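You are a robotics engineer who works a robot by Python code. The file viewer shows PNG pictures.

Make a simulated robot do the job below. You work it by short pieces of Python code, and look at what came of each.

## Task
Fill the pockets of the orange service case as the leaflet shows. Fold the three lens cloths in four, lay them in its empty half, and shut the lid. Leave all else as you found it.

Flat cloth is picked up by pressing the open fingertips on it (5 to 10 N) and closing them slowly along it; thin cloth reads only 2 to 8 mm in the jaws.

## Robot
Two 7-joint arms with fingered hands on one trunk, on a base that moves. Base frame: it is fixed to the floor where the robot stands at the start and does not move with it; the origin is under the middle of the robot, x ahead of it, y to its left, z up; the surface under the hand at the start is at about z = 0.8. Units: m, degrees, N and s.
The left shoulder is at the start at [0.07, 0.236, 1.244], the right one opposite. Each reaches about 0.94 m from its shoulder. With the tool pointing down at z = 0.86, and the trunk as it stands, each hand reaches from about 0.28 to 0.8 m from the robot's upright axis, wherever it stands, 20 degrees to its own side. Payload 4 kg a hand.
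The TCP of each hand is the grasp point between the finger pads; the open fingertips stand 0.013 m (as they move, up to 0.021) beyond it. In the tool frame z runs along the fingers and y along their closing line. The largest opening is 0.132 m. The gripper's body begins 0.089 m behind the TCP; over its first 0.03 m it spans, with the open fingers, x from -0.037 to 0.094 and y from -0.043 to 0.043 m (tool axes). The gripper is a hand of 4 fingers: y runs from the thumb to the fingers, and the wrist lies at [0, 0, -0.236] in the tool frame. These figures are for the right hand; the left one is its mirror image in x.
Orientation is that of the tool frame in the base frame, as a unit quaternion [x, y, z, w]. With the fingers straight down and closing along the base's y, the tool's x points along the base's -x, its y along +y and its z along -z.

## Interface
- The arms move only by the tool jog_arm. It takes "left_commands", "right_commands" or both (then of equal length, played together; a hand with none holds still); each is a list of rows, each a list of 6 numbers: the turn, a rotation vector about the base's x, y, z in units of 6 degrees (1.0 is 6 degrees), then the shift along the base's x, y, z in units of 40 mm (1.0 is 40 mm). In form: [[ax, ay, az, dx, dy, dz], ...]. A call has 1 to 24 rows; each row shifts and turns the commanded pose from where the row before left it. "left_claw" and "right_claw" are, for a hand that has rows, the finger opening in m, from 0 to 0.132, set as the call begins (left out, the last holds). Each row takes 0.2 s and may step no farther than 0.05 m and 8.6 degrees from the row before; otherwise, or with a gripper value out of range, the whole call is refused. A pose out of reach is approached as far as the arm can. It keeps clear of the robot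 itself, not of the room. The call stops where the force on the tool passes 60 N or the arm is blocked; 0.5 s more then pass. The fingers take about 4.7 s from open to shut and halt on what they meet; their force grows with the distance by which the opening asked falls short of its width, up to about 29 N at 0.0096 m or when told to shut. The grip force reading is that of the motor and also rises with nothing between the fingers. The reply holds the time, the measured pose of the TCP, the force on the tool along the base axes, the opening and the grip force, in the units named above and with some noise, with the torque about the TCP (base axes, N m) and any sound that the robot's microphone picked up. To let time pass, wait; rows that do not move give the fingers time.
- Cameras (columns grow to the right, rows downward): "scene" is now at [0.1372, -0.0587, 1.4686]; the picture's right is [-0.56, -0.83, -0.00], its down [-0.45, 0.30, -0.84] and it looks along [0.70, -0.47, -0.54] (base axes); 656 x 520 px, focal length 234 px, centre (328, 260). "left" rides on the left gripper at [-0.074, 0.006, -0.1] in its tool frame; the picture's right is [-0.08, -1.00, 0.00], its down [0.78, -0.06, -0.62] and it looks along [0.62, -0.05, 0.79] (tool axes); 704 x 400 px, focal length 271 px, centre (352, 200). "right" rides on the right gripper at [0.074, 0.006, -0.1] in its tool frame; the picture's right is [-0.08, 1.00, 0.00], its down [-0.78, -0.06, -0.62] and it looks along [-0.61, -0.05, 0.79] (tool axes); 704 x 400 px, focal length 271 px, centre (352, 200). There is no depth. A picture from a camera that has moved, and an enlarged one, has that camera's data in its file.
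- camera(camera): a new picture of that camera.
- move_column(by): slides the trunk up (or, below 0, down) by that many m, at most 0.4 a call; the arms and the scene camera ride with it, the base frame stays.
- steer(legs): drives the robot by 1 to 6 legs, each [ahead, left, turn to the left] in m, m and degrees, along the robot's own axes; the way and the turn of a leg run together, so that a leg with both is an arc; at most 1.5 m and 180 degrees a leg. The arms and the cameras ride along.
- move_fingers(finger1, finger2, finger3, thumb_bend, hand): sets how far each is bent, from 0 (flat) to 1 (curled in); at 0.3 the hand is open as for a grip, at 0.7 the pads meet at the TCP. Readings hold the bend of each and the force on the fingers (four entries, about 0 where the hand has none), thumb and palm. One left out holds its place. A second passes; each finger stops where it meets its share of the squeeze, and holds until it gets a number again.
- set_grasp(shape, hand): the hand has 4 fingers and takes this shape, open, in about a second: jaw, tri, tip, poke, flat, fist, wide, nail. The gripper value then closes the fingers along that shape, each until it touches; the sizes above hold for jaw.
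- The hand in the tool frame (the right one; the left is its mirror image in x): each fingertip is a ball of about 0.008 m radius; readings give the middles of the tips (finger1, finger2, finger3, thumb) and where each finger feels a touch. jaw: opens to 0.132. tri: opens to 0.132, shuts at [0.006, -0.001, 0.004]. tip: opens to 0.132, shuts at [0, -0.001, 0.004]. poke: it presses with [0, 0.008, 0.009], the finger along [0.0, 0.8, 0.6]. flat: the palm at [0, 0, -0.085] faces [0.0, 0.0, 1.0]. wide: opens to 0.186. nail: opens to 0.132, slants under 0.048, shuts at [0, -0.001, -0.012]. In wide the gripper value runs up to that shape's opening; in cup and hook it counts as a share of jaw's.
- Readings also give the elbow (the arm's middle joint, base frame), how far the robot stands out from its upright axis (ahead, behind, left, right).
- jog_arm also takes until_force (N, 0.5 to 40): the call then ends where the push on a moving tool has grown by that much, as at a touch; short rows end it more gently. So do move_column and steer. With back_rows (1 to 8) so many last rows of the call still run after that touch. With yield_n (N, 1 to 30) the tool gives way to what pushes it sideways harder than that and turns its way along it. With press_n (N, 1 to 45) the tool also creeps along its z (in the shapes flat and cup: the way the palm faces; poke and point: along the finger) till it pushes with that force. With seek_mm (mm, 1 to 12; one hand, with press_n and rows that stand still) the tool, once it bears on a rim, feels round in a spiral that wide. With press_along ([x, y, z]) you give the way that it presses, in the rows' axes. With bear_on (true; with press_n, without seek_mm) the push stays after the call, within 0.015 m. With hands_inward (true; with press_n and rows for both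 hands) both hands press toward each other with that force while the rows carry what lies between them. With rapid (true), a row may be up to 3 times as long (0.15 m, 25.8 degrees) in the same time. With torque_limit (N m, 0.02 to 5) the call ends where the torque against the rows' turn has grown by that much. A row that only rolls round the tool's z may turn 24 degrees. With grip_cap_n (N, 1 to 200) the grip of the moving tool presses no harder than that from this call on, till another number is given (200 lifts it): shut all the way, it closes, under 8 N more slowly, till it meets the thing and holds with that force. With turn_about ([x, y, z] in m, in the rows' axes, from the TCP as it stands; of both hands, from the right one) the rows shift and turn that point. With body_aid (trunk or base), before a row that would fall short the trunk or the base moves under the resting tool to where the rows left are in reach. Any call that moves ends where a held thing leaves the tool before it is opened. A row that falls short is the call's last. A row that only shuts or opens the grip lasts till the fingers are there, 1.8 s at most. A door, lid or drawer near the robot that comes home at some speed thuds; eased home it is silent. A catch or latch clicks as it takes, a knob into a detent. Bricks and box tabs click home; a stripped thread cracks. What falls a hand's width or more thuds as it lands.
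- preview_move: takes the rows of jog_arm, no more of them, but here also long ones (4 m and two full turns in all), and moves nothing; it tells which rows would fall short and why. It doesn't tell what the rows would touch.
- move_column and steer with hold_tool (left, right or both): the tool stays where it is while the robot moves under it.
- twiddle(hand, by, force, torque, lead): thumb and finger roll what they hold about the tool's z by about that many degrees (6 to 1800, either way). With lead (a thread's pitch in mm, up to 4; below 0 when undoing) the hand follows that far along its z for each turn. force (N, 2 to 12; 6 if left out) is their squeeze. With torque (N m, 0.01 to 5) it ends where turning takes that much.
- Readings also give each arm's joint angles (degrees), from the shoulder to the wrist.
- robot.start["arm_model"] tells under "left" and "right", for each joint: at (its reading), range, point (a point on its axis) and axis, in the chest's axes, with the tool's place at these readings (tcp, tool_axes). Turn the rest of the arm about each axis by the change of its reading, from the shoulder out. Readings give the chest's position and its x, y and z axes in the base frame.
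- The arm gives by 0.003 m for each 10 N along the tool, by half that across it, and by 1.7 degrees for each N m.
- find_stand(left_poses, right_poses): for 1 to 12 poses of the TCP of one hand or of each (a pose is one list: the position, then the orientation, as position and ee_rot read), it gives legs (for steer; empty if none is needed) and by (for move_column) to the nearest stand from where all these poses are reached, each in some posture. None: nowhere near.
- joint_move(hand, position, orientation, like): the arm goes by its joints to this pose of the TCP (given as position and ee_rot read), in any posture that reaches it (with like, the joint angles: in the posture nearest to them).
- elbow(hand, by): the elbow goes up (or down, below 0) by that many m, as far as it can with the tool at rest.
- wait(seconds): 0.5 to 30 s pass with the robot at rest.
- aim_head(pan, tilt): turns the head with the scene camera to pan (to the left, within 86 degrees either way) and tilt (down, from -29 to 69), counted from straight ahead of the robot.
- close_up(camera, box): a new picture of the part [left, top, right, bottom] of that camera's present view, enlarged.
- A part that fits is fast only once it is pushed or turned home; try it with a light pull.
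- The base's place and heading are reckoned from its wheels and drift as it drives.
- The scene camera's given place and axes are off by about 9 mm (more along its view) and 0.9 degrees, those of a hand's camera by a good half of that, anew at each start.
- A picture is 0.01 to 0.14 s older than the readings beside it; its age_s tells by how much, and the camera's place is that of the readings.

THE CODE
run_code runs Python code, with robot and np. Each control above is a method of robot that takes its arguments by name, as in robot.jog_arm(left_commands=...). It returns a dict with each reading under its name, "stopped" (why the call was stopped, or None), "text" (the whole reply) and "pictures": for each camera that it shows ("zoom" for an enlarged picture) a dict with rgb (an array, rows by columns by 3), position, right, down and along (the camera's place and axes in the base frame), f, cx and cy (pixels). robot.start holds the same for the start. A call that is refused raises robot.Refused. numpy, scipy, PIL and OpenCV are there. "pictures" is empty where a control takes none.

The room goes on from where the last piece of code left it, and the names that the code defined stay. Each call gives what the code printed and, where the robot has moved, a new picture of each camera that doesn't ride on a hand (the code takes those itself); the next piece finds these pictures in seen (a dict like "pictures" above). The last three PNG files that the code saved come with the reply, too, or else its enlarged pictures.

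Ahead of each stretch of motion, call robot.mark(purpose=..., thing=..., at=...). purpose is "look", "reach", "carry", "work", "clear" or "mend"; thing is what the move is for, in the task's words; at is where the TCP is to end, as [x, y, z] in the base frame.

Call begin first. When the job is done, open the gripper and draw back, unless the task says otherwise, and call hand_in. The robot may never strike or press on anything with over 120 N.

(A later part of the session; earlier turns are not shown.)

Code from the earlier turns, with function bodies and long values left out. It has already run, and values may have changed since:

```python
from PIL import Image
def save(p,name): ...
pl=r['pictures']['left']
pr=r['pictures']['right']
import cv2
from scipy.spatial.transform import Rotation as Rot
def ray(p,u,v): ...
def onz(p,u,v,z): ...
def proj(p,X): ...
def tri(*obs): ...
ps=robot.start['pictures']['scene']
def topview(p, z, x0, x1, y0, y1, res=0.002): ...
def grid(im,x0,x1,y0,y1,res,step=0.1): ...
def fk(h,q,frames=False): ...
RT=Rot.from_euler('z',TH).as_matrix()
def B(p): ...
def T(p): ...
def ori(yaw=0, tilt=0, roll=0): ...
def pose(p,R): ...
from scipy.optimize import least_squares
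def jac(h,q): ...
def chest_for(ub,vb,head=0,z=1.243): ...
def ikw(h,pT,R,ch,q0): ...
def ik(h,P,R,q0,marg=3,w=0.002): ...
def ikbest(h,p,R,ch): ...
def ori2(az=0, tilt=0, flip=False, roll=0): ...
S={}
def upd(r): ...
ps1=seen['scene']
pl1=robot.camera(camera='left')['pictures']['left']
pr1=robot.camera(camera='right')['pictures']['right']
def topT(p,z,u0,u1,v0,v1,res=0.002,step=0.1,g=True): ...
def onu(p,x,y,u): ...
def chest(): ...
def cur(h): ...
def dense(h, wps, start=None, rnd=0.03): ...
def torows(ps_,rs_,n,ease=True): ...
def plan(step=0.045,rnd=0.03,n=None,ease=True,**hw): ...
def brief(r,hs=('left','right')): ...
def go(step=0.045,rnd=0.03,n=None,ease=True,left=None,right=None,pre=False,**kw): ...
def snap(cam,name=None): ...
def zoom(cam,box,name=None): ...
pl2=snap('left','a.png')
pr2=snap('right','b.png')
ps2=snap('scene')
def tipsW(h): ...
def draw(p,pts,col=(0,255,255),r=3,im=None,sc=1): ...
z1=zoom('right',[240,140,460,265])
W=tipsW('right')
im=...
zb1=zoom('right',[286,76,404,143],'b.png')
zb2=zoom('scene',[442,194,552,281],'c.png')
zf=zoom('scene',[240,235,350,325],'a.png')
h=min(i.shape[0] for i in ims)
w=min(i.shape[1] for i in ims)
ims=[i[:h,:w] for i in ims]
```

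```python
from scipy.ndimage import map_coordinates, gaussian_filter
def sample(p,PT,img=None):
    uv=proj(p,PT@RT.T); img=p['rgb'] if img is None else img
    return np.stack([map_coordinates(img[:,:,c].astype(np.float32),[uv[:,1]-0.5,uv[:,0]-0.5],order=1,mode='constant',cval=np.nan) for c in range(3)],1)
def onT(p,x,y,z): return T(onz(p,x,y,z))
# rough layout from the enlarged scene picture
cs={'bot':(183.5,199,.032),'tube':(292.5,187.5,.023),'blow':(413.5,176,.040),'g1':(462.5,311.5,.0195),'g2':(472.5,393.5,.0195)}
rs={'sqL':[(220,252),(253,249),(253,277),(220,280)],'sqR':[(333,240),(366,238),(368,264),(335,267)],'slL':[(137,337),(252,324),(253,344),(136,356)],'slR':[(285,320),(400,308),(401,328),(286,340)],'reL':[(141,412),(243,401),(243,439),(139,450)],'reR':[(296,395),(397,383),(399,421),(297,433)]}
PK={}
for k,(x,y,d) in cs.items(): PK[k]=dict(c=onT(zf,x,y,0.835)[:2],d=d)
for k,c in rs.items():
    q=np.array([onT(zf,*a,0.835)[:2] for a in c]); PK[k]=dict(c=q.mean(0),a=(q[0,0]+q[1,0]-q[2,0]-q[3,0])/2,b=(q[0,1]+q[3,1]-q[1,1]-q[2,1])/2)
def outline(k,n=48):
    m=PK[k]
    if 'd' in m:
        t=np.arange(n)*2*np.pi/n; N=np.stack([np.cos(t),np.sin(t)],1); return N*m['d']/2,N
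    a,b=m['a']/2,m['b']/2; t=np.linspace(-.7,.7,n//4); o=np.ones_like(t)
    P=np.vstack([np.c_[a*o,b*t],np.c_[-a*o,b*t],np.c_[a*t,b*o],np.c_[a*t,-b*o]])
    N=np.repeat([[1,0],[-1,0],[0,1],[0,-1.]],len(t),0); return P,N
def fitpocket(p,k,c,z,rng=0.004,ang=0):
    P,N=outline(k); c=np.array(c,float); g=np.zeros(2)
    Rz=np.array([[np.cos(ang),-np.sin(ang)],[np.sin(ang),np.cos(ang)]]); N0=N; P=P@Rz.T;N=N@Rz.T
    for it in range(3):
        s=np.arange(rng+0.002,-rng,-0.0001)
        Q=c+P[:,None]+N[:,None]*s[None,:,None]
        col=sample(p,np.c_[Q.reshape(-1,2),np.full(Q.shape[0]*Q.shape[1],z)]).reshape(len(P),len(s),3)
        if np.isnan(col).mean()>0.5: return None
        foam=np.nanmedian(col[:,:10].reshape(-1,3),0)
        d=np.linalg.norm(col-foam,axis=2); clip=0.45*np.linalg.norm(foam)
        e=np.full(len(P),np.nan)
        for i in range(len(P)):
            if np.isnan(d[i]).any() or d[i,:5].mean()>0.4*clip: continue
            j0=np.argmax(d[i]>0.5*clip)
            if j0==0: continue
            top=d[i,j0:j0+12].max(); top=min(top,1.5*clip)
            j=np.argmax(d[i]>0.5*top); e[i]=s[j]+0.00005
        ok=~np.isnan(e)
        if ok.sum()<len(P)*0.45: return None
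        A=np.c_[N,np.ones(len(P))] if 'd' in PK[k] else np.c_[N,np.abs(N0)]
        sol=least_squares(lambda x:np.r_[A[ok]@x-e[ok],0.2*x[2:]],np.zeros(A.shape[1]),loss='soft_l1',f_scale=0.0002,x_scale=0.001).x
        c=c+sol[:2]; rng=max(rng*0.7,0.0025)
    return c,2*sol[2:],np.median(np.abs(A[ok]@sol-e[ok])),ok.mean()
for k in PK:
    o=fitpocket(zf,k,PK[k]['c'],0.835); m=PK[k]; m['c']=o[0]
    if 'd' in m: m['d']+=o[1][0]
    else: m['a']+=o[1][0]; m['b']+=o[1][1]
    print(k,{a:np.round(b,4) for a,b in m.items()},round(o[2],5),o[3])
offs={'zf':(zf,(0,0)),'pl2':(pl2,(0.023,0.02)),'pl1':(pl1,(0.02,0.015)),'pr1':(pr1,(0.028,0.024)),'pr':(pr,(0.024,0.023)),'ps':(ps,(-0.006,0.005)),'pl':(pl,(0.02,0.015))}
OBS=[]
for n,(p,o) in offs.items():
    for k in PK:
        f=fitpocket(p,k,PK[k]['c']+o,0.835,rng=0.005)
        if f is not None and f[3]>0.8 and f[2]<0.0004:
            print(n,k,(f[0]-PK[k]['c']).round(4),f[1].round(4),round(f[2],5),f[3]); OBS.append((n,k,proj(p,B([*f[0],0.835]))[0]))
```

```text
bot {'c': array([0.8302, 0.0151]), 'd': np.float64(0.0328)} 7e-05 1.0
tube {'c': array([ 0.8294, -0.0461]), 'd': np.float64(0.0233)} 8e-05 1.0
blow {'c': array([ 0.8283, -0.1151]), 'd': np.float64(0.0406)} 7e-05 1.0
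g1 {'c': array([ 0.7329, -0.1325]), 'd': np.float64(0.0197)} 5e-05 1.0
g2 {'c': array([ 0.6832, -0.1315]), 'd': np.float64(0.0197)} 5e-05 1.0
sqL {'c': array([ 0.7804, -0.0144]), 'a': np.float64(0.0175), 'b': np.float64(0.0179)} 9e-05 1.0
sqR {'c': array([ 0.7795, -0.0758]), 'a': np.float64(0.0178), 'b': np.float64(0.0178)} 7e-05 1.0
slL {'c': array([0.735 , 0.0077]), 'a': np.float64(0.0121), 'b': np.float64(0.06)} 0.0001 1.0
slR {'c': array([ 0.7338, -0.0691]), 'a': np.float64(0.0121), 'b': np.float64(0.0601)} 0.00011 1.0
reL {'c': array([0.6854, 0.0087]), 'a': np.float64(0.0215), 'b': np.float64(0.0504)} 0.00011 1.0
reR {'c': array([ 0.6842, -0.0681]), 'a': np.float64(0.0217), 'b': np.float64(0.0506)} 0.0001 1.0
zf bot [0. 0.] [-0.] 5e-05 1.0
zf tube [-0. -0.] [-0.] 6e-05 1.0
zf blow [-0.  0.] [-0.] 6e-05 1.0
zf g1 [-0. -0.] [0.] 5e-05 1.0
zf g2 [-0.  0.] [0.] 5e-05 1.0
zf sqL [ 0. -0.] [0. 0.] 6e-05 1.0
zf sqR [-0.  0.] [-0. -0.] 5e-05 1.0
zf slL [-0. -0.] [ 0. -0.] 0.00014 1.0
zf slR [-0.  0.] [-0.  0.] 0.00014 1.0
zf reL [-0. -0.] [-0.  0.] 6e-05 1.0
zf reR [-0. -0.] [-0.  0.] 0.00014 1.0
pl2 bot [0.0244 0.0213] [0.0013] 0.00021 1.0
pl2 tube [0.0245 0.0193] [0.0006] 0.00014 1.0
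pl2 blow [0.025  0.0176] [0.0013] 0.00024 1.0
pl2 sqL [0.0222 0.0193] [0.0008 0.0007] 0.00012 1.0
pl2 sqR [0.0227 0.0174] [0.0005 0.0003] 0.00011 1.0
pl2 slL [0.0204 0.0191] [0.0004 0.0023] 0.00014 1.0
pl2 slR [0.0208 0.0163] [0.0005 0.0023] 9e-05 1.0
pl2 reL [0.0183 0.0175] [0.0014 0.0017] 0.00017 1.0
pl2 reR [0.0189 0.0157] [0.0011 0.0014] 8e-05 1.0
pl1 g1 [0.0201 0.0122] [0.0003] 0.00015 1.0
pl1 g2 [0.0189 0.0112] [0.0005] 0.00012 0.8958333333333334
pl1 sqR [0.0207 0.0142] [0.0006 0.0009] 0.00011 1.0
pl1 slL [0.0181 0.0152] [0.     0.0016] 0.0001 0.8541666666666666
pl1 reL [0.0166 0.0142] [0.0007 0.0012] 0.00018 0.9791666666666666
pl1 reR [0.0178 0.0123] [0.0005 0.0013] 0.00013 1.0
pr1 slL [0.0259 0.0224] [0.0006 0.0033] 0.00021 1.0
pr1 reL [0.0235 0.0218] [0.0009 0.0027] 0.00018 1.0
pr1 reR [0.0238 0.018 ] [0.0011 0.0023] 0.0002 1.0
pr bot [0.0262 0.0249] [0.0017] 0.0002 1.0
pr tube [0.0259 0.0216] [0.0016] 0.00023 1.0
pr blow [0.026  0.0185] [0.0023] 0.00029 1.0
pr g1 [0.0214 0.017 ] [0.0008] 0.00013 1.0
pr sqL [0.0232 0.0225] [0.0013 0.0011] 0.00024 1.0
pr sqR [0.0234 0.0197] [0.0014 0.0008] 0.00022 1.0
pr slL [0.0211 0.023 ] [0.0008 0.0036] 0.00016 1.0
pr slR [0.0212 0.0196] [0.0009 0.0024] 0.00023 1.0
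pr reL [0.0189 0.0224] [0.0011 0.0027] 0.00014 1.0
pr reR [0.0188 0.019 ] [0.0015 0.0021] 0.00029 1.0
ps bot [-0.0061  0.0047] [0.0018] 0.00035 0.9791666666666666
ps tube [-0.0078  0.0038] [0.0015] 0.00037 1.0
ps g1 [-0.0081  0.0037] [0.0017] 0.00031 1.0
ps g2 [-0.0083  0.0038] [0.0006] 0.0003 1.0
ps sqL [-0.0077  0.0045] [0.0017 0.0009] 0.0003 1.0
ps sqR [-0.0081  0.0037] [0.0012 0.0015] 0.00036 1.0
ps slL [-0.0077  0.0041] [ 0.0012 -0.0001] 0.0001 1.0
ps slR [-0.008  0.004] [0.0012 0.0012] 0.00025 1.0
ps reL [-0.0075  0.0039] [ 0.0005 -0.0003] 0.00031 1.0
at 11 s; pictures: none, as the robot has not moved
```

```python
PP={'ps':ps,'pl':pl,'pr':pr,'ps1':ps1,'pl1':pl1,'pr1':pr1,'pl2':pl2,'pr2':pr2,'zf':zf,'ps2':ps2}
def corner(p,x,y,w=4):
    g=cv2.cvtColor(p['rgb'],cv2.COLOR_RGB2LAB).astype(np.float32)
    x0,y0=int(x),int(y); pa=g[max(0,y0-w):y0+w+1,max(0,x0-w):x0+w+1].reshape(-1,3)
    v=np.linalg.svd(pa-pa.mean(0),full_matrices=False)[2][0]
    c=cv2.cornerSubPix(np.ascontiguousarray(g@v.astype(np.float32)),np.array([[[x-0.5,y-0.5]]],np.float32),(w,w),(-1,-1),(3,40,0.01))
    return c[0,0]+0.5
def redc(p,x,y,r=20):
    im=p['rgb'].astype(float); m=((im[...,0]>1.6*im[...,1])&(im[...,0]>1.6*im[...,2])&(np.abs(im[...,1]-im[...,2])<22)&(im[...,0]>70)).astype(np.uint8)
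    m=cv2.morphologyEx(m,cv2.MORPH_CLOSE,np.ones((3,3),np.uint8))
    n,l=cv2.connectedComponents(m); k=l[int(y),int(x)]
    if k==0: return None
    ys,xs=np.nonzero(l==k); hull=cv2.convexHull(np.c_[xs,ys].astype(np.float32)); M=cv2.moments(hull)
    return np.array([M['m10']/M['m00']+0.5,M['m01']/M['m00']+0.5])
man={'wNL':[('ps',305,462),('pl',365,170),('ps2',281,456),('pl1',277,223)],
'wNR':[('ps',410,431),('pl',471,209),('pl1',384,241)],
'wFR':[('ps',370,343),('pl',573,100),('pr',353,127),('ps2',371,322),('pl1',426,146),('pr1',487,53)],
'wFL':[('ps',293,360),('pl',444,28),('pr',477,157),('ps2',280,333),('pl1',288,115),('pr1',644,68)],
'bFL':[('ps',390,342),('pl',593,122),('pr',317,109),('ps2',394,322),('pl1',455,159),('pr1',449,39)],
'bFR':[('ps',455,327),('pl',687,167),('pr',159,75),('ps2',477,309),('pl1',574,181),('pr1',276,31),('pr2',322,382),('pl2',633,291)],
'bNL':[('ps',440,428),('pl1',411,249)],'bNR':[('ps',521,398),('pl',576,250),('pl2',634,386)],
'pNL':[('ps',136,502),('pl',183,89),('ps2',110,474)],
'pNR':[('ps',267,478),('pl',326,155),('pr',626,14),('ps2',241,465),('pl1',241,219)],
'pFR':[('ps',274,367),('pl',406,10),('ps2',259,340),('pl1',254,109)],
'sTR':[('ps',384,130),('ps2',434,3)],'sBR':[('ps',381,166),('ps2',417,76)],
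}
OB=[(n,k,uv,0.5 if n!='zf' else 1.0) for n,k,uv in OBS]
for k,L in man.items():
    for n,x,y in L:
        c=corner(PP[n],x,y); 
        if np.hypot(c[0]-x,c[1]-y)>2.2: print('far',k,n,c); c=np.array([x,y],float)
        OB.append((n,k,c,0.7))
for k,L in {'rf1':[('ps',450,314),('pr',149,101),('ps2',473,292),('pl1',605,165),('pr1',266,65),('pl2',642,271),('pr2',311,347)],
            'rf2':[('pr',211,180),('ps2',426,261),('pl1',625,75),('pr1',324,150),('pl2',616,220)]}.items():
    for n,x,y in L:
        c=redc(PP[n],x,y); print(k,n,c)
        if c is not None: OB.append((n,k,c,0.5))
META={'ps':('scene',0,'s0'),'pl':('left',0,'l0'),'pr':('right',0,'r0'),'ps1':('scene',1,'s1'),'ps2':('scene',1,'s1'),'zf':('scene',1,'s1'),'pl1':('left',1,'l0'),'pr1':('right',1,'r0'),'pl2':('left',1,'l2'),'pr2':('right',1,'r2')}
def corr(p,m):
    Rc=np.array([p['right'],p['down'],p['along']]).T; U,_,Vt=np.linalg.svd(Rc); Rc=U@Vt
    R2=Rc@Rot.from_rotvec(m[:3]).as_matrix(); q=dict(p)
    q['position']=np.array(p['position'])+Rc@m[3:]; q['right'],q['down'],q['along']=R2.T; return q
def moved(p,rv,t,about):
    R=Rot.from_rotvec(rv).as_matrix(); q=dict(p); q['position']=about+R@(p['position']-about)+t
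    for k in('right','down','along'): q[k]=R@p[k]
    return q
# fingertip ties (tool-relative)
TIPOBS=[('right',z1,W[3].copy(),(123,177)),('right',z1,W[1].copy(),(574,152))]
def solveBA(OB,X0=None,ref=1,tz={}):
    names=sorted({k for _,k,_,_ in OB}); cams=['scene','left','right']; post=sorted({META[n][2] for n,_,_,_ in OB}); stands=sorted({META[n][1] for n,_,_,_ in OB}-{ref})
    X=np.array([tri(*[(PP[n],*uv) for n,kk,uv,_ in OB if kk==k])[0] if sum(kk==k for _,kk,_,_ in OB)>1 else [0,0,0] for k in names])
    nm=18;npo=6*len(post);ns=3*len(stands)
    by={}
    for n,k,uv,s in OB: by.setdefault(n,[]).append((names.index(k),uv[0],uv[1],s))
    by={n:np.array(v) for n,v in by.items()}
    def cam(x,n):
        c,st,po=META[n]; p=corr(PP[n],x[6*cams.index(c):][:6]); e=x[nm+6*post.index(po):][:6]
        p=moved(p,e[:3],e[3:],p['position'])
        if st!=ref: d=x[nm+npo+3*stands.index(st):][:3]; p=moved(p,[0,0,d[2]],[d[0],d[1],0],np.array([0.1,-0.1,0]))
        return p
    foam=[i for i,k in enumerate(names) if k in PK]; cl=[i for i,k in enumerate(names) if k[0] in 'wbp' and k[1] in 'NF']
    def f(x):
        Xs=x[nm+npo+ns:].reshape(-1,3); r=[]
        for n,v in by.items(): r.append(((proj(cam(x,n),Xs[v[:,0].astype(int)])-v[:,1:3])/v[:,3:]).ravel())
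        r.append(x[:6]/np.r_[[0.011]*3,0.006,0.006,0.012]); r.append(x[6:18]/np.tile(np.r_[[0.006]*3,[0.003]*3],2))
        for i,po in enumerate(post): r.append(x[nm+6*i:][:6]/(np.r_[[0.002]*3,[0.001]*3] if po[0]=='s' else np.r_[[0.003]*3,[0.002]*3]))
        r.append(x[nm+npo:nm+npo+ns]/np.tile([0.006,0.006,0.01],len(stands)))
        r.append((Xs[foam,2]-Xs[foam,2].mean())/0.0002); r.append((Xs[cl,2]-Xs[cl,2].mean())/0.001)
        for c,p,Wp,uv in TIPOBS: r.append((proj(corr(p,x[6*cams.index(c):][:6]),Wp)[0]-uv)/(p['f']*0.0005/0.125))
        return np.concatenate(r)
    s=least_squares(f,np.r_[np.zeros(nm+npo+ns),X.ravel()],loss='soft_l1',x_scale=0.003)
    x=s.x; return dict(M={c:x[6*i:6*i+6] for i,c in enumerate(cams)},X=dict(zip(names,x[nm+npo+ns:].reshape(-1,3))),post=dict(zip(post,x[nm:nm+npo].reshape(-1,6))),drift=x[nm+npo:nm+npo+ns],cam={n:cam(x,n) for n in by},cost=s.cost,n=len(s.fun))
BA=solveBA(OB)
print(BA['cost'],BA['n'],BA['drift'])
for c,m in BA['M'].items(): print(c,np.degrees(m[:3]),m[3:]*1000)
for c,m in BA['post'].items(): print(c,np.degrees(m[:3]),m[3:]*1000)
for k,X in BA['X'].items(): print(k,T(X))
for n,k,uv,s in OB:
    e=proj(BA['cam'][n],BA['X'][k])[0]-uv
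    if np.linalg.norm(e)>1.3: print(n,k,e)
```

```text
far wNL ps [305.432  464.1821]
far wFR pr [349.7936 126.1985]
far bFR ps [452.9879 325.357 ]
far bFR pl [689.8427 168.717 ]
far pNL ps [134.7976 505.0742]
far pNL ps2 [109.3057 476.1279]
far pFR pl [407.6585  11.7843]
far sBR ps2 [416.6885  72.438 ]
rf1 ps [449.649 314.541]
rf1 pr [149.1007 102.2198]
rf1 ps2 [474.3591 292.3095]
rf1 pl1 [604.9681 165.476 ]
rf1 pr1 [266.4583  65.3347]
rf1 pl2 [643.8582 271.9141]
rf1 pr2 [310.2312 349.3377]
rf2 pr [210.8277 181.7008]
rf2 ps2 [426.7222 261.1225]
rf2 pl1 [626.3978  75.9807]
rf2 pr1 [324.0179 151.273 ]
rf2 pl2 [617.1545 220.6171]
41.660185026829765 311 [ 0.0028 -0.0043  0.0006]
scene [ 0.6073 -0.8513 -0.2785] [ -3.5426  -9.153  -10.0193]
left [0.4275 0.0446 0.3264] [-0.3264  2.6402 -2.4347]
right [ 0.0707 -0.1287 -0.3175] [ 1.0396 -1.5003 -2.5278]
l0 [-0.1269 -0.0186 -0.2088] [0.1593 1.5013 1.0301]
l2 [-0.0198 -0.0726  0.244 ] [-0.1326 -0.5216  0.5971]
r0 [-0.0717  0.0677 -0.0404] [ 0.7542 -0.0481 -2.3029]
r2 [-0.045   0.0398  0.044 ] [-1.4354 -0.9488 -0.3505]
s0 [ 0.0446 -0.0244  0.0033] [-0.1626 -0.021  -0.046 ]
s1 [-0.0463  0.0028  0.0292] [0.2793 0.0735 0.1391]
bFL [ 0.6253 -0.33    0.8037]
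bFR [ 0.6385 -0.597   0.8035]
bNL [ 0.3538 -0.34    0.8037]
bNR [ 0.3678 -0.6079  0.8044]
blow [ 0.8545 -0.1013  0.8332]
bot [0.8554 0.034  0.8332]
g1 [ 0.7548 -0.1206  0.8332]
g2 [ 0.7032 -0.1202  0.8332]
pFR [0.628  0.0618 0.8033]
pNL [0.3789 0.3505 0.8043]
pNR [0.3574 0.0839 0.8036]
reL [0.7042 0.0248 0.8332]
reR [ 0.7035 -0.0546  0.8332]
rf1 [ 0.6883 -0.6154  0.8132]
rf2 [ 0.8337 -0.5174  0.8125]
sBR [ 0.9078 -0.356   1.3346]
sTR [ 0.9634 -0.3849  1.4331]
slL [0.7558 0.0246 0.8332]
slR [ 0.7553 -0.055   0.8332]
sqL [0.8034 0.0024 0.8332]
sqR [ 0.8029 -0.0613  0.8332]
tube [ 0.8549 -0.0298  0.8332]
wFL [0.6332 0.0016 0.8046]
wFR [ 0.6376 -0.2629  0.8041]
wNL [0.3626 0.0015 0.8047]
wNR [ 0.365  -0.2652  0.804 ]
ps wNL [-0.0677  1.4328]
pr wFR [-1.5997 -0.63  ]
pl1 wFR [1.3176 0.0496]
pr1 wFR [1.4474 0.072 ]
ps2 wFL [-1.0117  1.518 ]
ps bFR [-1.6597 -0.44  ]
pl bFR [2.1645 0.8914]
ps pNR [ 1.1388 -0.7608]
pl pNR [-0.5789  2.0509]
pl1 pNR [-0.087  -1.4834]
ps sTR [ 1.5117 -0.1178]
at 11 s; pictures: none, as the robot has not moved
```

```python
M=BA['M']; ZT=0.8025; ZF=0.8332
def C(p,cam=None): return corr(p,M[cam or p['cam']])
CP={n:BA['cam'][n] for n in BA['cam']}
# rescale pocket sizes
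for k in PK:
    PK[k]['c']=T(BA['X'][k])[:2]
cz=C(zf,'scene')
for k in PK:
    o=fitpocket(cz,k,PK[k]['c'],ZF); m=PK[k]
    if 'd' in m: m['d']+=o[1][0]
    else: m['a']+=o[1][0]; m['b']+=o[1][1]
    o=fitpocket(cz,k,PK[k]['c'],ZF)
    if 'd' in m: m['d']+=o[1][0]
    else: m['a']+=o[1][0]; m['b']+=o[1][1]
    print(k,{a:np.round(b,4) for a,b in m.items()},(o[0]-m['c']).round(4))
a=C(zb1);b=C(zb2)
X,e=tri((a,338.5,144.5),(b,360,213)); print('cap',T(X),e)
def dia(p,px,X): return px*((X-p['position'])@p['along'])/p['f']
def circ(c,z,d,n=40):
    t=np.arange(n)*2*np.pi/n; return np.c_[c[0]+d/2*np.cos(t),c[1]+d/2*np.sin(t),np.full(n,z)]@RT.T
def poly(p,L,im=None,col=(0,255,255),closed=True):
    im=p['rgb'].copy() if im is None else im
    for P in L: cv2.polylines(im,[np.round((proj(p,P)-0.5)*16).astype(np.int32)],closed,col,1,cv2.LINE_AA,4)
    return im
c=T(X); print(dia(a,143,X))
L=[circ(c,c[2],0.0195),circ(c,c[2]-0.013,0.0195),circ(c,c[2]-0.024,0.031),circ(c,ZT,0.031)]
Image.fromarray(poly(a,L)).save('a.png');Image.fromarray(poly(b,L)).save('b.png')
print('brass top',T(onz(b,571,381,0.85)),'base',onT(b,524,450,ZT),onT(b,498,434,ZT))
zbr=zoom('right',[410,145,528,212],'c.png')
```

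```text
bot {'c': array([0.8554, 0.034 ]), 'd': np.float64(0.0342)} [-0.0007 -0.0001]
tube {'c': array([ 0.8549, -0.0298]), 'd': np.float64(0.0243)} [-0.0005  0.0001]
blow {'c': array([ 0.8545, -0.1013]), 'd': np.float64(0.0422)} [-0.0006  0.0001]
g1 {'c': array([ 0.7548, -0.1206]), 'd': np.float64(0.0204)} [-0.0004  0.0002]
g2 {'c': array([ 0.7032, -0.1202]), 'd': np.float64(0.0204)} [-0.0005  0.0001]
sqL {'c': array([0.8034, 0.0024]), 'a': np.float64(0.0183), 'b': np.float64(0.0186)} [-0.0004  0.    ]
sqR {'c': array([ 0.8029, -0.0613]), 'a': np.float64(0.0185), 'b': np.float64(0.0184)} [-0.0004  0.0002]
slL {'c': array([0.7558, 0.0246]), 'a': np.float64(0.0126), 'b': np.float64(0.0622)} [-0.0005  0.0001]
slR {'c': array([ 0.7553, -0.055 ]), 'a': np.float64(0.0126), 'b': np.float64(0.0622)} [-0.0005  0.0002]
reL {'c': array([0.7042, 0.0248]), 'a': np.float64(0.0224), 'b': np.float64(0.0522)} [-0.0005  0.0001]
reR {'c': array([ 0.7035, -0.0546]), 'a': np.float64(0.0226), 'b': np.float64(0.0523)} [-0.0004  0.0001]
cap [ 0.8882 -0.8015  0.8792] [0.0008, 0.0008]
0.019256162144576764
brass top [ 0.768  -0.8698  0.85  ] base [ 0.756  -0.8653  0.8025] [ 0.7692 -0.8583  0.8025]
at 11 s; pictures: a.png, b.png, c.png
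```

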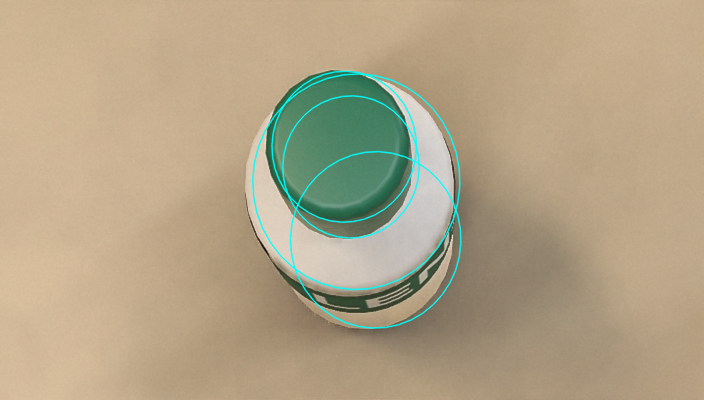

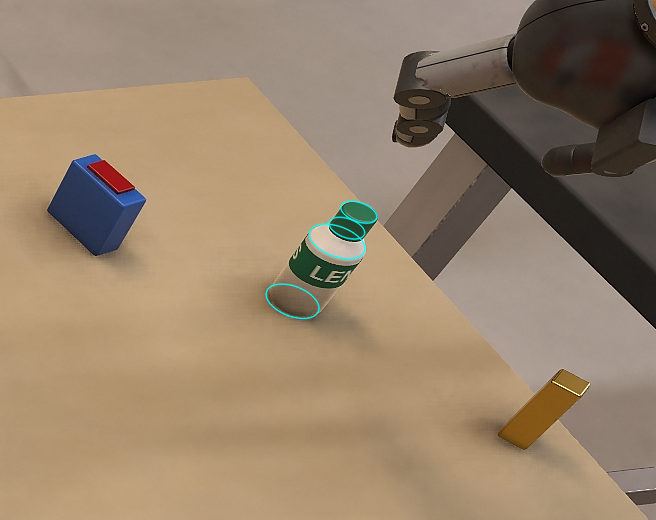

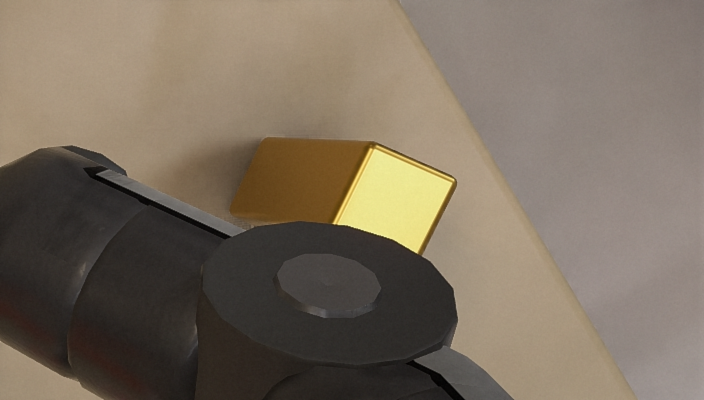

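```python
PIN=np.array([0,-0.001,0.0045])
def tcp_for(pinch,R): return np.array(pinch,float)-T(R@PIN)
def pinch_now(h):
    W=tipsW(h); return T((W[1]+W[3])/2)
cap=onT(a,338.5,144.5,0.879); print(cap)
Rg=ori2(-30,30,True)
tgt=tcp_for([cap[0],cap[1],0.8725],Rg)
robot.mark(purpose='reach',thing='lens bottle',at=list(B(tgt)))
r=go(right=[(tgt+[-0.008,0.004,0.035],Rg),(tgt,Rg)],step=0.025,right_claw=0.036)
print(pinch_now('right'),S['right_fingertips'])
z=zoom('right',[270,140,430,231]); zc_=C(z)
L=[circ(cap,0.879,0.0195),circ(cap,0.855,0.031),circ(cap,ZT,0.031)]
im=poly(zc_,L); W=tipsW('right')
for i in (1,3): im=draw(zc_,W[i],r=zc_['f']*0.008/((W[i]-zc_['position'])@zc_['along']),im=im,col=(255,255,0))
Image.fromarray(im).save('a.png')
```

```text
[ 0.8889 -0.8011  0.879 ]
right T [ 0.8862 -0.8013  0.8775] z [ 0.43 -0.25 -0.87] w 0.0368 grip 0.1 F [0.1 0.4 0.4] q [-63.2, 122.3, -3.5, 57.6, -9.1, 17.9, -115.9]
["right joints allow a turn about the tool's z of: [300.0, -70.0]"]
[ 0.8888 -0.8015  0.874 ] [[0.0233, 0.1026, -0.0105], [0.0, 0.0259, 0.0051], [-0.023, 0.1019, -0.0111], [0.0005, -0.0281, 0.0033]]
at 14 s; pictures: scene, a.png
```

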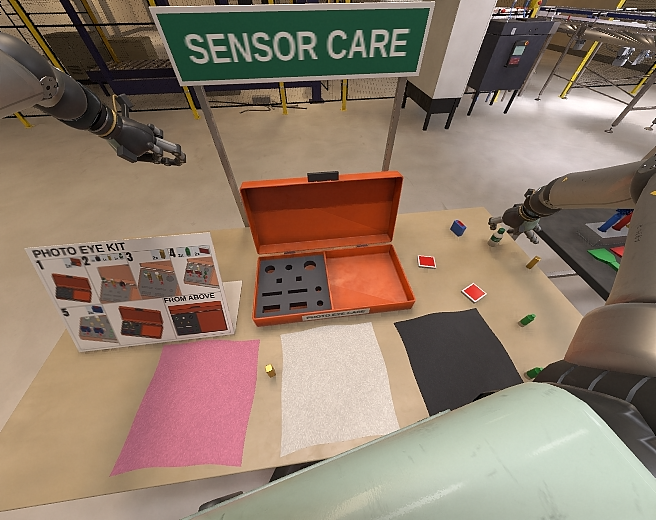

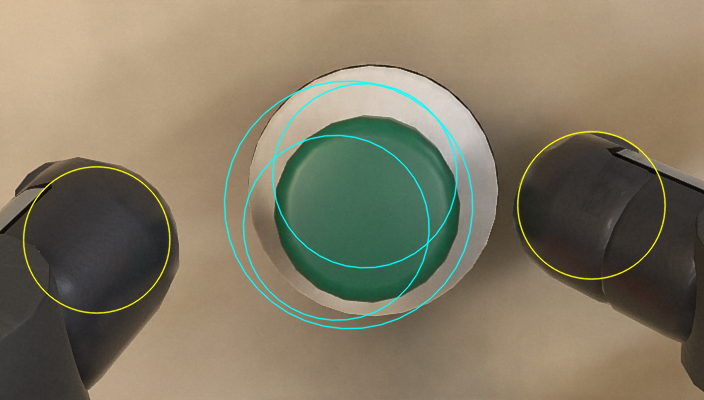

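```python
cap=onT(zc_,367,209,0.879); print(cap,onT(zc_,373,190,0.855))
tgt=tcp_for([cap[0],cap[1],0.8725],Rg)
r=go(right=[(tgt,Rg)],n=2,right_claw=0.027)
def grip(h,w,cap=None,rows=1,**kw):
    a={h+'_commands':[[0]*6]*rows,h+'_claw':w}
    if cap: a['grip_cap_n']=cap
    r=upd(robot.jog_arm(**a,**kw)); brief(r,[h]); print(S[h+'_finger forces'],S[h+'_fingertips']); return r
r=grip('right',0.0,cap=10)
z=zoom('right',[270,140,430,231]); zg=C(z)
im=poly(zg,[circ(cap,0.879,0.0195),circ(cap,0.855,0.031)]); Image.fromarray(im).save('a.png')
```

```text
[ 0.8889 -0.8049  0.879 ] [ 0.889  -0.8048  0.855 ]
right T [ 0.8861 -0.804   0.8758] z [ 0.44 -0.25 -0.87] w 0.0249 grip 0.1 F [0.  0.2 0.6] q [-63.9, 122.0, -3.2, 57.1, -8.5, 17.8, -115.8]
["right joints allow a turn about the tool's z of: [300.0, -70.0]"]
right T [ 0.8861 -0.804   0.8757] z [ 0.44 -0.25 -0.87] w 0.0154 grip 10.0 F [-0.1  0.2  0.6] q [-63.9, 122.0, -3.2, 57.1, -8.5, 17.8, -115.8]
["right joints allow a turn about the tool's z of: [300.0, -70.0]"]
[0.0, 8.7, 0.0, 0.0, 8.6, 0.1] [[0.0238, 0.0899, -0.0018], [-0.0004, 0.0146, 0.0054], [-0.0242, 0.0898, -0.0032], [0.0006, -0.0181, 0.0035]]
at 16 s; pictures: scene, a.png
```

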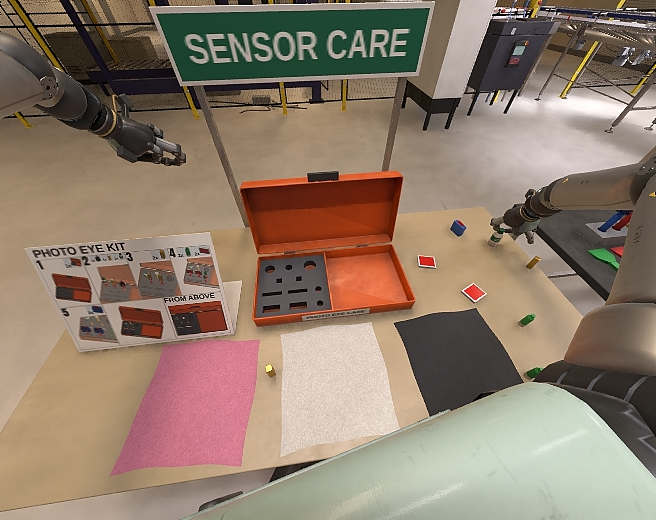

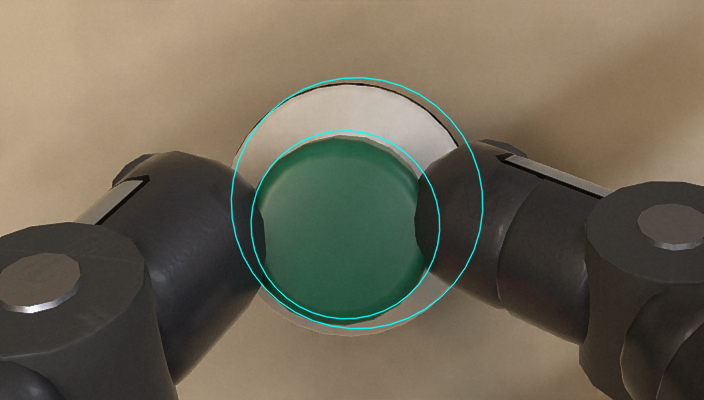

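```python
z=zoom('scene',[445,190,555,277],'a.png')
def toTool(h,PT): 
    p,R=cur(h); return R.T@(B(PT)-B(p))
def fromTool(h,x):
    p,R=cur(h); return p+T(R@x)
capT=onT(zg,343,230,0.879); bodyT=onT(zg,346,209,0.855); print(capT,bodyT)
Rp=ori2(0,30,True)
hov=tcp_for([0.855-0.035,0.034,0.93],Rp)
Rw=[(cur('right')[0]+[0,0,0.08],None),([0.76,-0.45,0.99],ori2(-18,30,True)),([0.76,-0.1,0.97],ori2(-4,30,True)),(hov,Rp)]
go(right=Rw,pre=True)
```

```text
[ 0.8887 -0.8045  0.879 ] [ 0.8892 -0.8036  0.855 ]
23 rows; right hand would fall short: row 17, 18, 19, 20, 21, 22, 23 (row 17: joint 1, 2 at its end (1 is at the shoulder); short by 0.023 m and 1.0 degrees; another posture of the arm reaches the last pose; with body_aid the robot looks for a place from which the rows are in reach)
right fingertips at the last pose, as now bent (base frame): [[0.766, -0.34, 0.947], [0.777, -0.263, 0.929], [0.728, -0.326, 0.925], [0.787, -0.233, 0.931]]
at 16 s; pictures: scene, a.png
```

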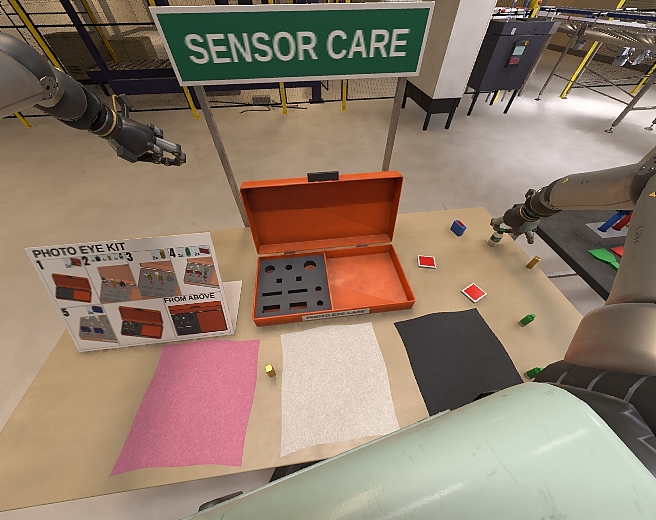

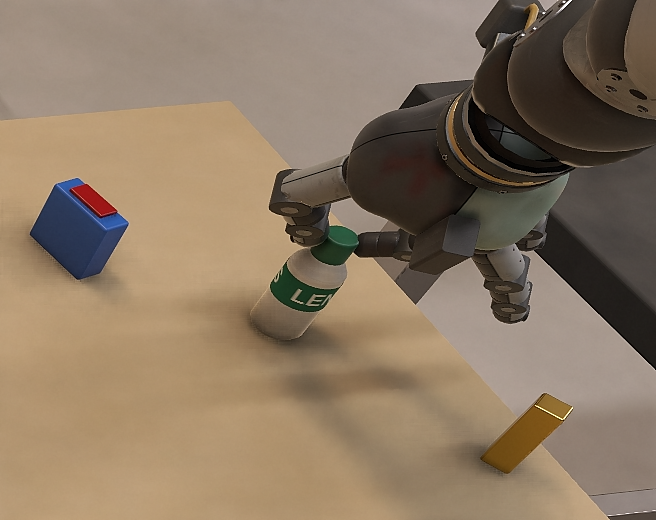

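```python
zs=C(z); W=tipsW('right'); im=poly(zs,[circ(capT,0.879,0.0195),circ(capT,ZT,0.031)])
for i in range(4): im=draw(zs,W[i],r=zs['f']*0.008/((W[i]-zs['position'])@zs['along']),im=im,col=(255,255,0))
Image.fromarray(im[150:380,220:560]).resize((1020,690),Image.LANCZOS).save('a.png')
def fkT(h,q,ch=None):
    c,Rc=ch or chest(); P,R,pts,ax=fk(h,q,True); return T(c+Rc@P),Rc@R,np.array([T(c+Rc@x) for x in pts])
qn=np.array(S['right_joint angles'])
pl_=cur('right')[0]+[-0.06,0.03,0.12]
q1,e,a_=ikw('right',pl_,Rg,chest(),qn); print(q1.round(0),e)
for name,(p,R) in {'mid':([0.66,-0.55,1.02],ori2(-20,30,True)),'mid2':([0.72,-0.4,1.02],ori2(-10,30,True)),'same':(pl_,Rg),'hov':(hov,Rp)}.items():
    for sd in ([80,60,-100,70,-40,-10,-130],[20,70,-50,80,-40,-40,-150],[110,70,-140,80,-20,20,-100]):
        q2,e,a_=ikw('right',p,R,chest(),sd)
        path=np.array([fkT('right',q1+(q2-q1)*t)[0] for t in np.linspace(0,1,9)])
        tl=[np.degrees(np.arccos(-(fkT('right',q1+(q2-q1)*t)[1]@Rg.T@[0,0,-1])[2])) for t in np.linspace(0,1,9)]
        print(name,q2.round(0),round(e,4),'min',path.min(0).round(2),'max',path.max(0).round(2),'tilt',round(max(tl)))
```

```text
[ -27.  130.  -31.   83.  -12.   15. -115.] 2.531476092156234e-05
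code28:14: RuntimeWarning: invalid value encountered in arccos
  tl=[np.degrees(np.arccos(-(fkT('right',q1+(q2-q1)*t)[1]@Rg.T@[0,0,-1])[2])) for t in np.linspace(0,1,9)]
Traceback (most recent call last):
  File "code28", line 15, in <module>
    print(name,q2.round(0),round(e,4),'min',path.min(0).round(2),'max',path.max(0).round(2),'tilt',round(max(tl)))
                                                                                                   ~~~~~^^^^^^^^^
ValueError: cannot convert float NaN to integer
at 16 s; pictures: a.png
```

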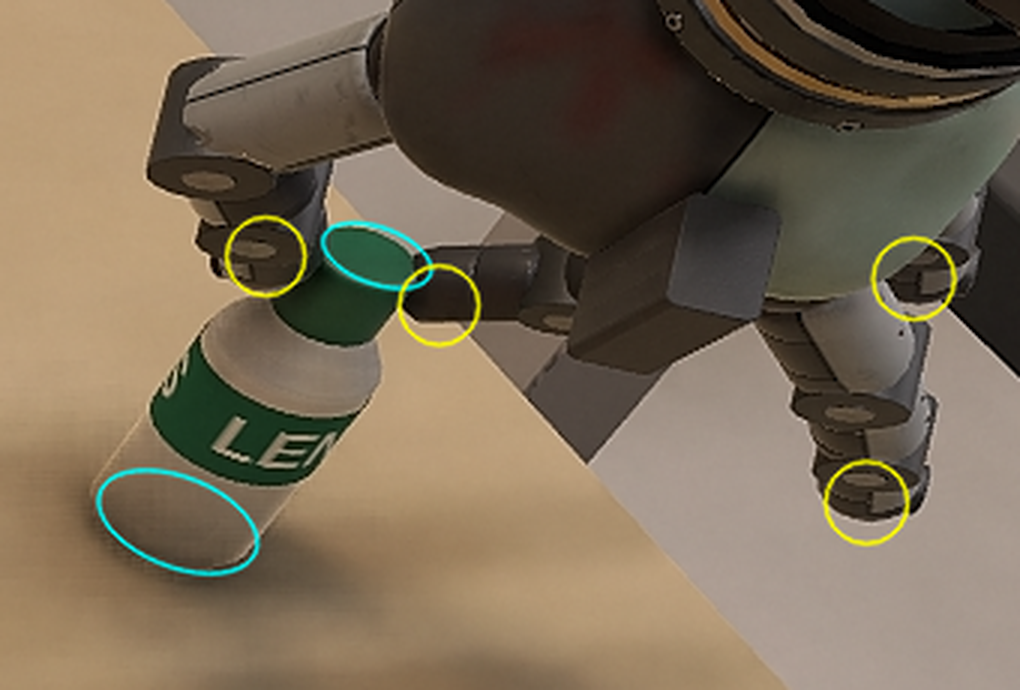

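```python
robot.mark(purpose='mend',thing='lens bottle',at=list(B(cur('right')[0]-[0,0,0.004])))
r=upd(robot.jog_arm(right_commands=[[0]*6,[0]*6,[0]*6,[0,0,0,0,0,-0.05],[0,0,0,0,0,-0.05]],right_claw=0.025)); brief(r,['right'])
r=grip('right',0.0,cap=12)
z=zoom('right',[270,140,430,231],'a.png'); zg=C(z)
qn=np.array(S['right_joint angles'])
for name,(p,R) in {'mid':([0.66,-0.55,1.02],ori2(-20,30,True)),'mid2':([0.72,-0.4,1.02],ori2(-10,30,True)),'same':(pl_,Rg),'hov':(hov,Rp)}.items():
    for sd in ([80,60,-100,70,-40,-10,-130],[20,70,-50,80,-40,-40,-150],[110,70,-140,80,-20,20,-100]):
        q2,e,a_=ikw('right',p,R,chest(),sd)
        path=np.array([fkT('right',q1+(q2-q1)*t)[0] for t in np.linspace(0,1,9)])
        tl=[np.degrees(np.arccos(np.clip(-(fkT('right',q1+(q2-q1)*t)[1]@Rg.T@[0,0,-1])[2],-1,1))) for t in np.linspace(0,1,9)]
        print(name,q2.round(0),round(e,4),'min',path.min(0).round(2),'max',path.max(0).round(2),'tilt',round(max(tl)))
```

```text
right T [ 0.8863 -0.8042  0.8722] z [ 0.44 -0.25 -0.87] w 0.0241 grip 0.1 F [-0.   0.1  0.6] q [-64.9, 122.0, -2.7, 56.6, -8.1, 17.8, -115.6]
["right joints allow a turn about the tool's z of: [290.0, -60.0]"]
right T [ 0.886  -0.8044  0.872 ] z [ 0.44 -0.25 -0.87] w 0.0157 grip 12.1 F [0.  0.  0.6] q [-64.9, 122.0, -2.7, 56.6, -8.1, 17.8, -115.6]
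["right joints allow a turn about the tool's z of: [290.0, -60.0]"]
[0.0, 10.6, 0.1, 0.0, 10.7, 0.0] [[0.0227, 0.0877, -0.0011], [0.0002, 0.0159, 0.0048], [-0.0227, 0.0876, -0.0015], [0.0001, -0.017, 0.0031]]
mid [  84.  109.  -72.  138.  -81.  -16. -122.] 0.0 min [ 0.66 -0.78  0.98] max [ 0.83 -0.55  1.02] tilt 10
mid [  40.  120.  -45.  139.  -57.  -13. -119.] 0.0 min [ 0.66 -0.77  0.99] max [ 0.83 -0.55  1.02] tilt 5
mid [  84.  109.  -72.  138.  -81.  -16. -122.] 0.0001 min [ 0.66 -0.78  0.98] max [ 0.83 -0.55  1.02] tilt 10
mid2 [ 139.   76. -131.  139.  -81.  -17. -100.] 0.0001 min [ 0.67 -0.8   0.86] max [ 0.83 -0.39  1.02] tilt 32
mid2 [ 139.   76. -131.  139.  -81.  -17. -100.] 0.0002 min [ 0.67 -0.8   0.86] max [ 0.83 -0.39  1.02] tilt 32
mid2 [ 144.   74. -136.  139.  -79.  -17. -100.] 0.0 min [ 0.67 -0.81  0.85] max [ 0.83 -0.38  1.02] tilt 33
same [  93.   89.  -88.   73.  -67.  -13. -159.] 0.0 min [ 0.71 -0.91  0.95] max [ 0.83 -0.77  1.04] tilt 8
same [  40.   88.  -32.   73.  -69.  -15. -160.] 0.0 min [ 0.79 -0.86  0.99] max [ 0.83 -0.77  1.02] tilt 8
same [ 130.   88. -126.   74.  -66.  -12. -158.] 0.0 min [ 0.66 -0.93  0.9 ] max [ 0.83 -0.77  1.04] tilt 8
hov [  94.    2. -101.   82.  -79.  -24.  -90.] 0.0 min [ 0.7  -0.82  0.66] max [0.83 0.03 1.  ] tilt 43
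hov [ 93.   2. -99.  81. -81. -26. -91.] 0.0001 min [ 0.7  -0.82  0.66] max [0.83 0.03 1.  ] tilt 42
hov [ 114.   -8. -129.   87.  -56.   -3.  -76.] 0.0 min [ 0.7  -0.81  0.68] max [0.83 0.03 1.  ] tilt 57
at 19 s; pictures: scene, a.png
```

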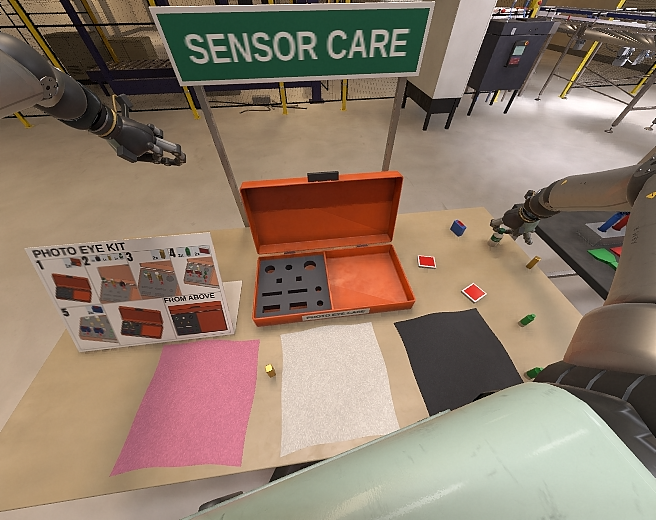

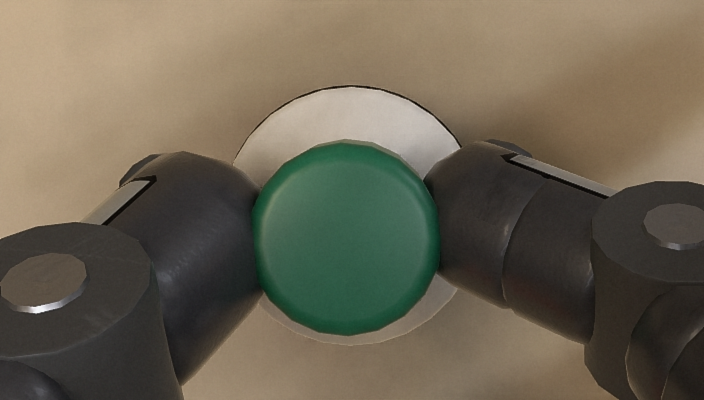

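```python
capT=onT(zg,346,238,0.879); print(capT,onT(zg,347,215,0.855))
robot.mark(purpose='carry',thing='lens bottle',at=list(B([0.855,0.034,0.876])))
r=go(right=[(cur('right')[0]+[0,0,0.05],None),(pl_,Rg)])
q1=np.array(S['right_joint angles'])
def jpath(h,q1,q2,R0_):
    F=[fkT(h,q1+(q2-q1)*t) for t in np.linspace(0,1,11)]
    path=np.array([f[0] for f in F]); tl=[np.degrees(np.arccos(np.clip(-(f[1]@R0_.T@[0,0,-1])[2],-1,1))) for f in F]
    return path,max(tl)
for p,R in [([0.80,-0.58,1.03],ori2(-20,30,True)),([0.78,-0.66,1.03],ori2(-22,30,True))]:
    for sd in ([75,85,-75,100,-60,-20,-130],[55,85,-55,100,-60,-20,-130]):
        q2,e,a_=ikw('right',p,R,chest(),sd); path,tl=jpath('right',q1,q2,Rg)
        print(q2.round(0),round(e,4),path.min(0).round(2),path.max(0).round(2),tl)
z=zoom('right',[270,140,430,231],'a.png')
```

```text
[ 0.8878 -0.805   0.879 ] [ 0.8885 -0.804   0.855 ]
right T [ 0.8264 -0.7741  0.9952] z [ 0.43 -0.25 -0.86] w 0.0157 grip 11.8 F [0.1 0.1 0.1] q [-21.5, 125.6, -27.1, 83.4, -20.3, 13.0, -121.5]
["right joints allow a turn about the tool's z of: [320.0, -80.0]"]
[  89.   89.  -77.  108.  -81.  -19. -134.] 0.0003 [ 0.73 -0.8   0.95] [ 0.82 -0.58  1.03] 9.483242775921246
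[  76.   89.  -64.  109.  -81.  -19. -134.] 0.0005 [ 0.74 -0.79  0.96] [ 0.82 -0.58  1.03] 8.07737274671029
[  79.   97.  -69.  102.  -75.  -15. -145.] 0.0 [ 0.74 -0.81  0.99] [ 0.82 -0.66  1.03] 4.5481427986395335
[  57.   98.  -51.  103.  -72.  -12. -144.] 0.0 [ 0.76 -0.79  1.  ] [ 0.82 -0.66  1.03] 3.068101915014325
at 21 s; pictures: scene, a.png
```

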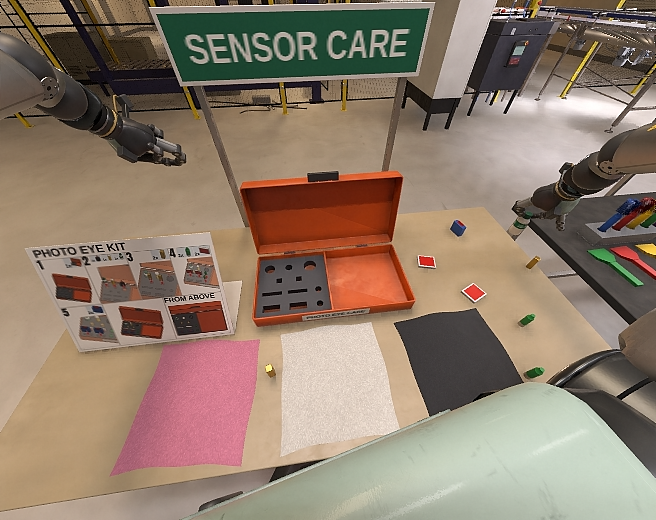

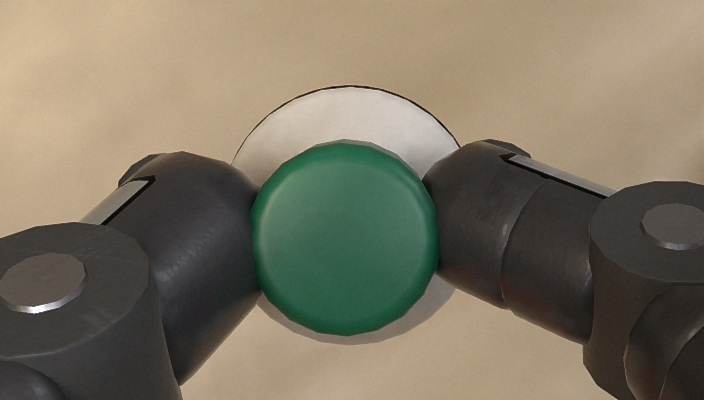

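```python
zz=C(z); pz=cur('right')[0][2]
capN=onT(zz,345,238,pz+0.004); bodN=onT(zz,347,215,pz-0.020); print(capN,bodN)
AX=toTool('right',[(capN[0]+bodN[0])/2,(capN[1]+bodN[1])/2,pz-0.0725]); UP=cur('right')[1].T@[0,0,1]; print(AX,UP)
def jmove(h,p,R,like=None):
    kw=dict(like=[float(x) for x in like]) if like is not None else {}
    r=upd(robot.joint_move(hand=h,position=list(map(float,B(p))),orientation=list(map(float,Rot.from_matrix(R).as_quat())),**kw)); brief(r,[h]); return r
r=jmove('right',[0.78,-0.66,1.03],ori2(-22,30,True),[79,97,-69,102,-75,-15,-145])
Rw=[([0.80,-0.3,1.0],ori2(-10,30,True)),([0.80,-0.02,0.97],ori2(-2,30,True)),(hov,Rp)]
go(right=Rw,pre=True)
```

```text
[ 0.828  -0.7745  0.9992] [ 0.8286 -0.7737  0.9752]
[-0.0351 -0.001   0.0634] [ 0.5033  0.0012 -0.8641]
right T [ 0.7798 -0.6601  1.0306] z [ 0.46 -0.19 -0.87] w 0.0157 grip 11.8 F [-0.2 -0.1 -0.3] q [74.3, 97.4, -64.3, 103.2, -75.3, -14.2, -144.4]
18 rows; every row is in reach
right fingertips at the last pose, as now bent (base frame): [[0.769, -0.337, 0.945], [0.777, -0.264, 0.929], [0.732, -0.324, 0.922], [0.787, -0.233, 0.931]]
at 25 s; pictures: scene
```

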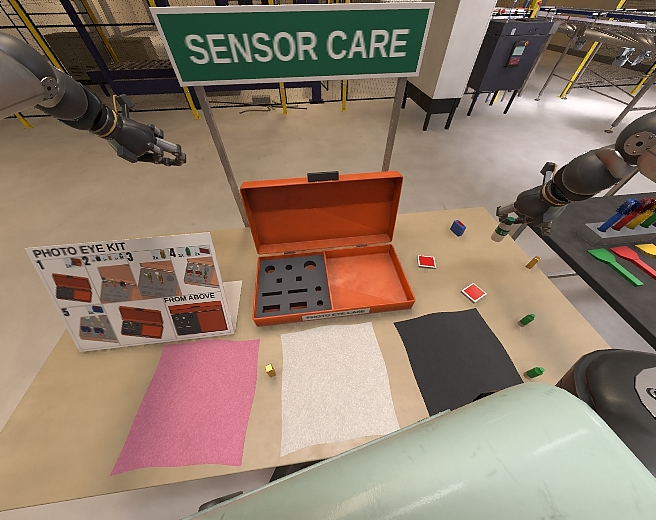

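```python
r=go(right=Rw)
p=snap('right'); pc=C(p)
def foamlines(dc=(0,0),ang=0,z=None):
    L=[]
    for k,m in PK.items():
        c=pkc(k,dc,ang)
        if 'd' in m: L.append(circ(c,z or ZF,m['d']))
        else:
            Rz=np.array([[np.cos(ang),-np.sin(ang)],[np.sin(ang),np.cos(ang)]])
            q=c+(np.array([[1,1],[1,-1],[-1,-1],[-1,1]])*[m['a']/2,m['b']/2])@Rz.T
            L.append(np.c_[q,np.full(4,z or ZF)]@RT.T)
    return L
FC=np.array([0.78,-0.04])
def pkc(k,dc=(0,0),ang=0):
    Rz=np.array([[np.cos(ang),-np.sin(ang)],[np.sin(ang),np.cos(ang)]]); return FC+Rz@(PK[k]['c']-FC)+dc
z=zoom('right',[220,90,660,340]); zh=C(z)
Image.fromarray(poly(zh,foamlines())).save('a.png'); save(p,'b.png')
```

```text
right T [0.8182 0.0331 0.9333] z [ 0.5   0.   -0.86] w 0.0151 grip 11.8 F [-0.4  0.2 -0.1] q [105.3, -1.6, -116.5, 85.8, -67.8, -13.0, -82.3]
["right joints allow a turn about the tool's z of: [260.0, -110.0]"]
at 30 s; pictures: scene, a.png, b.png
```

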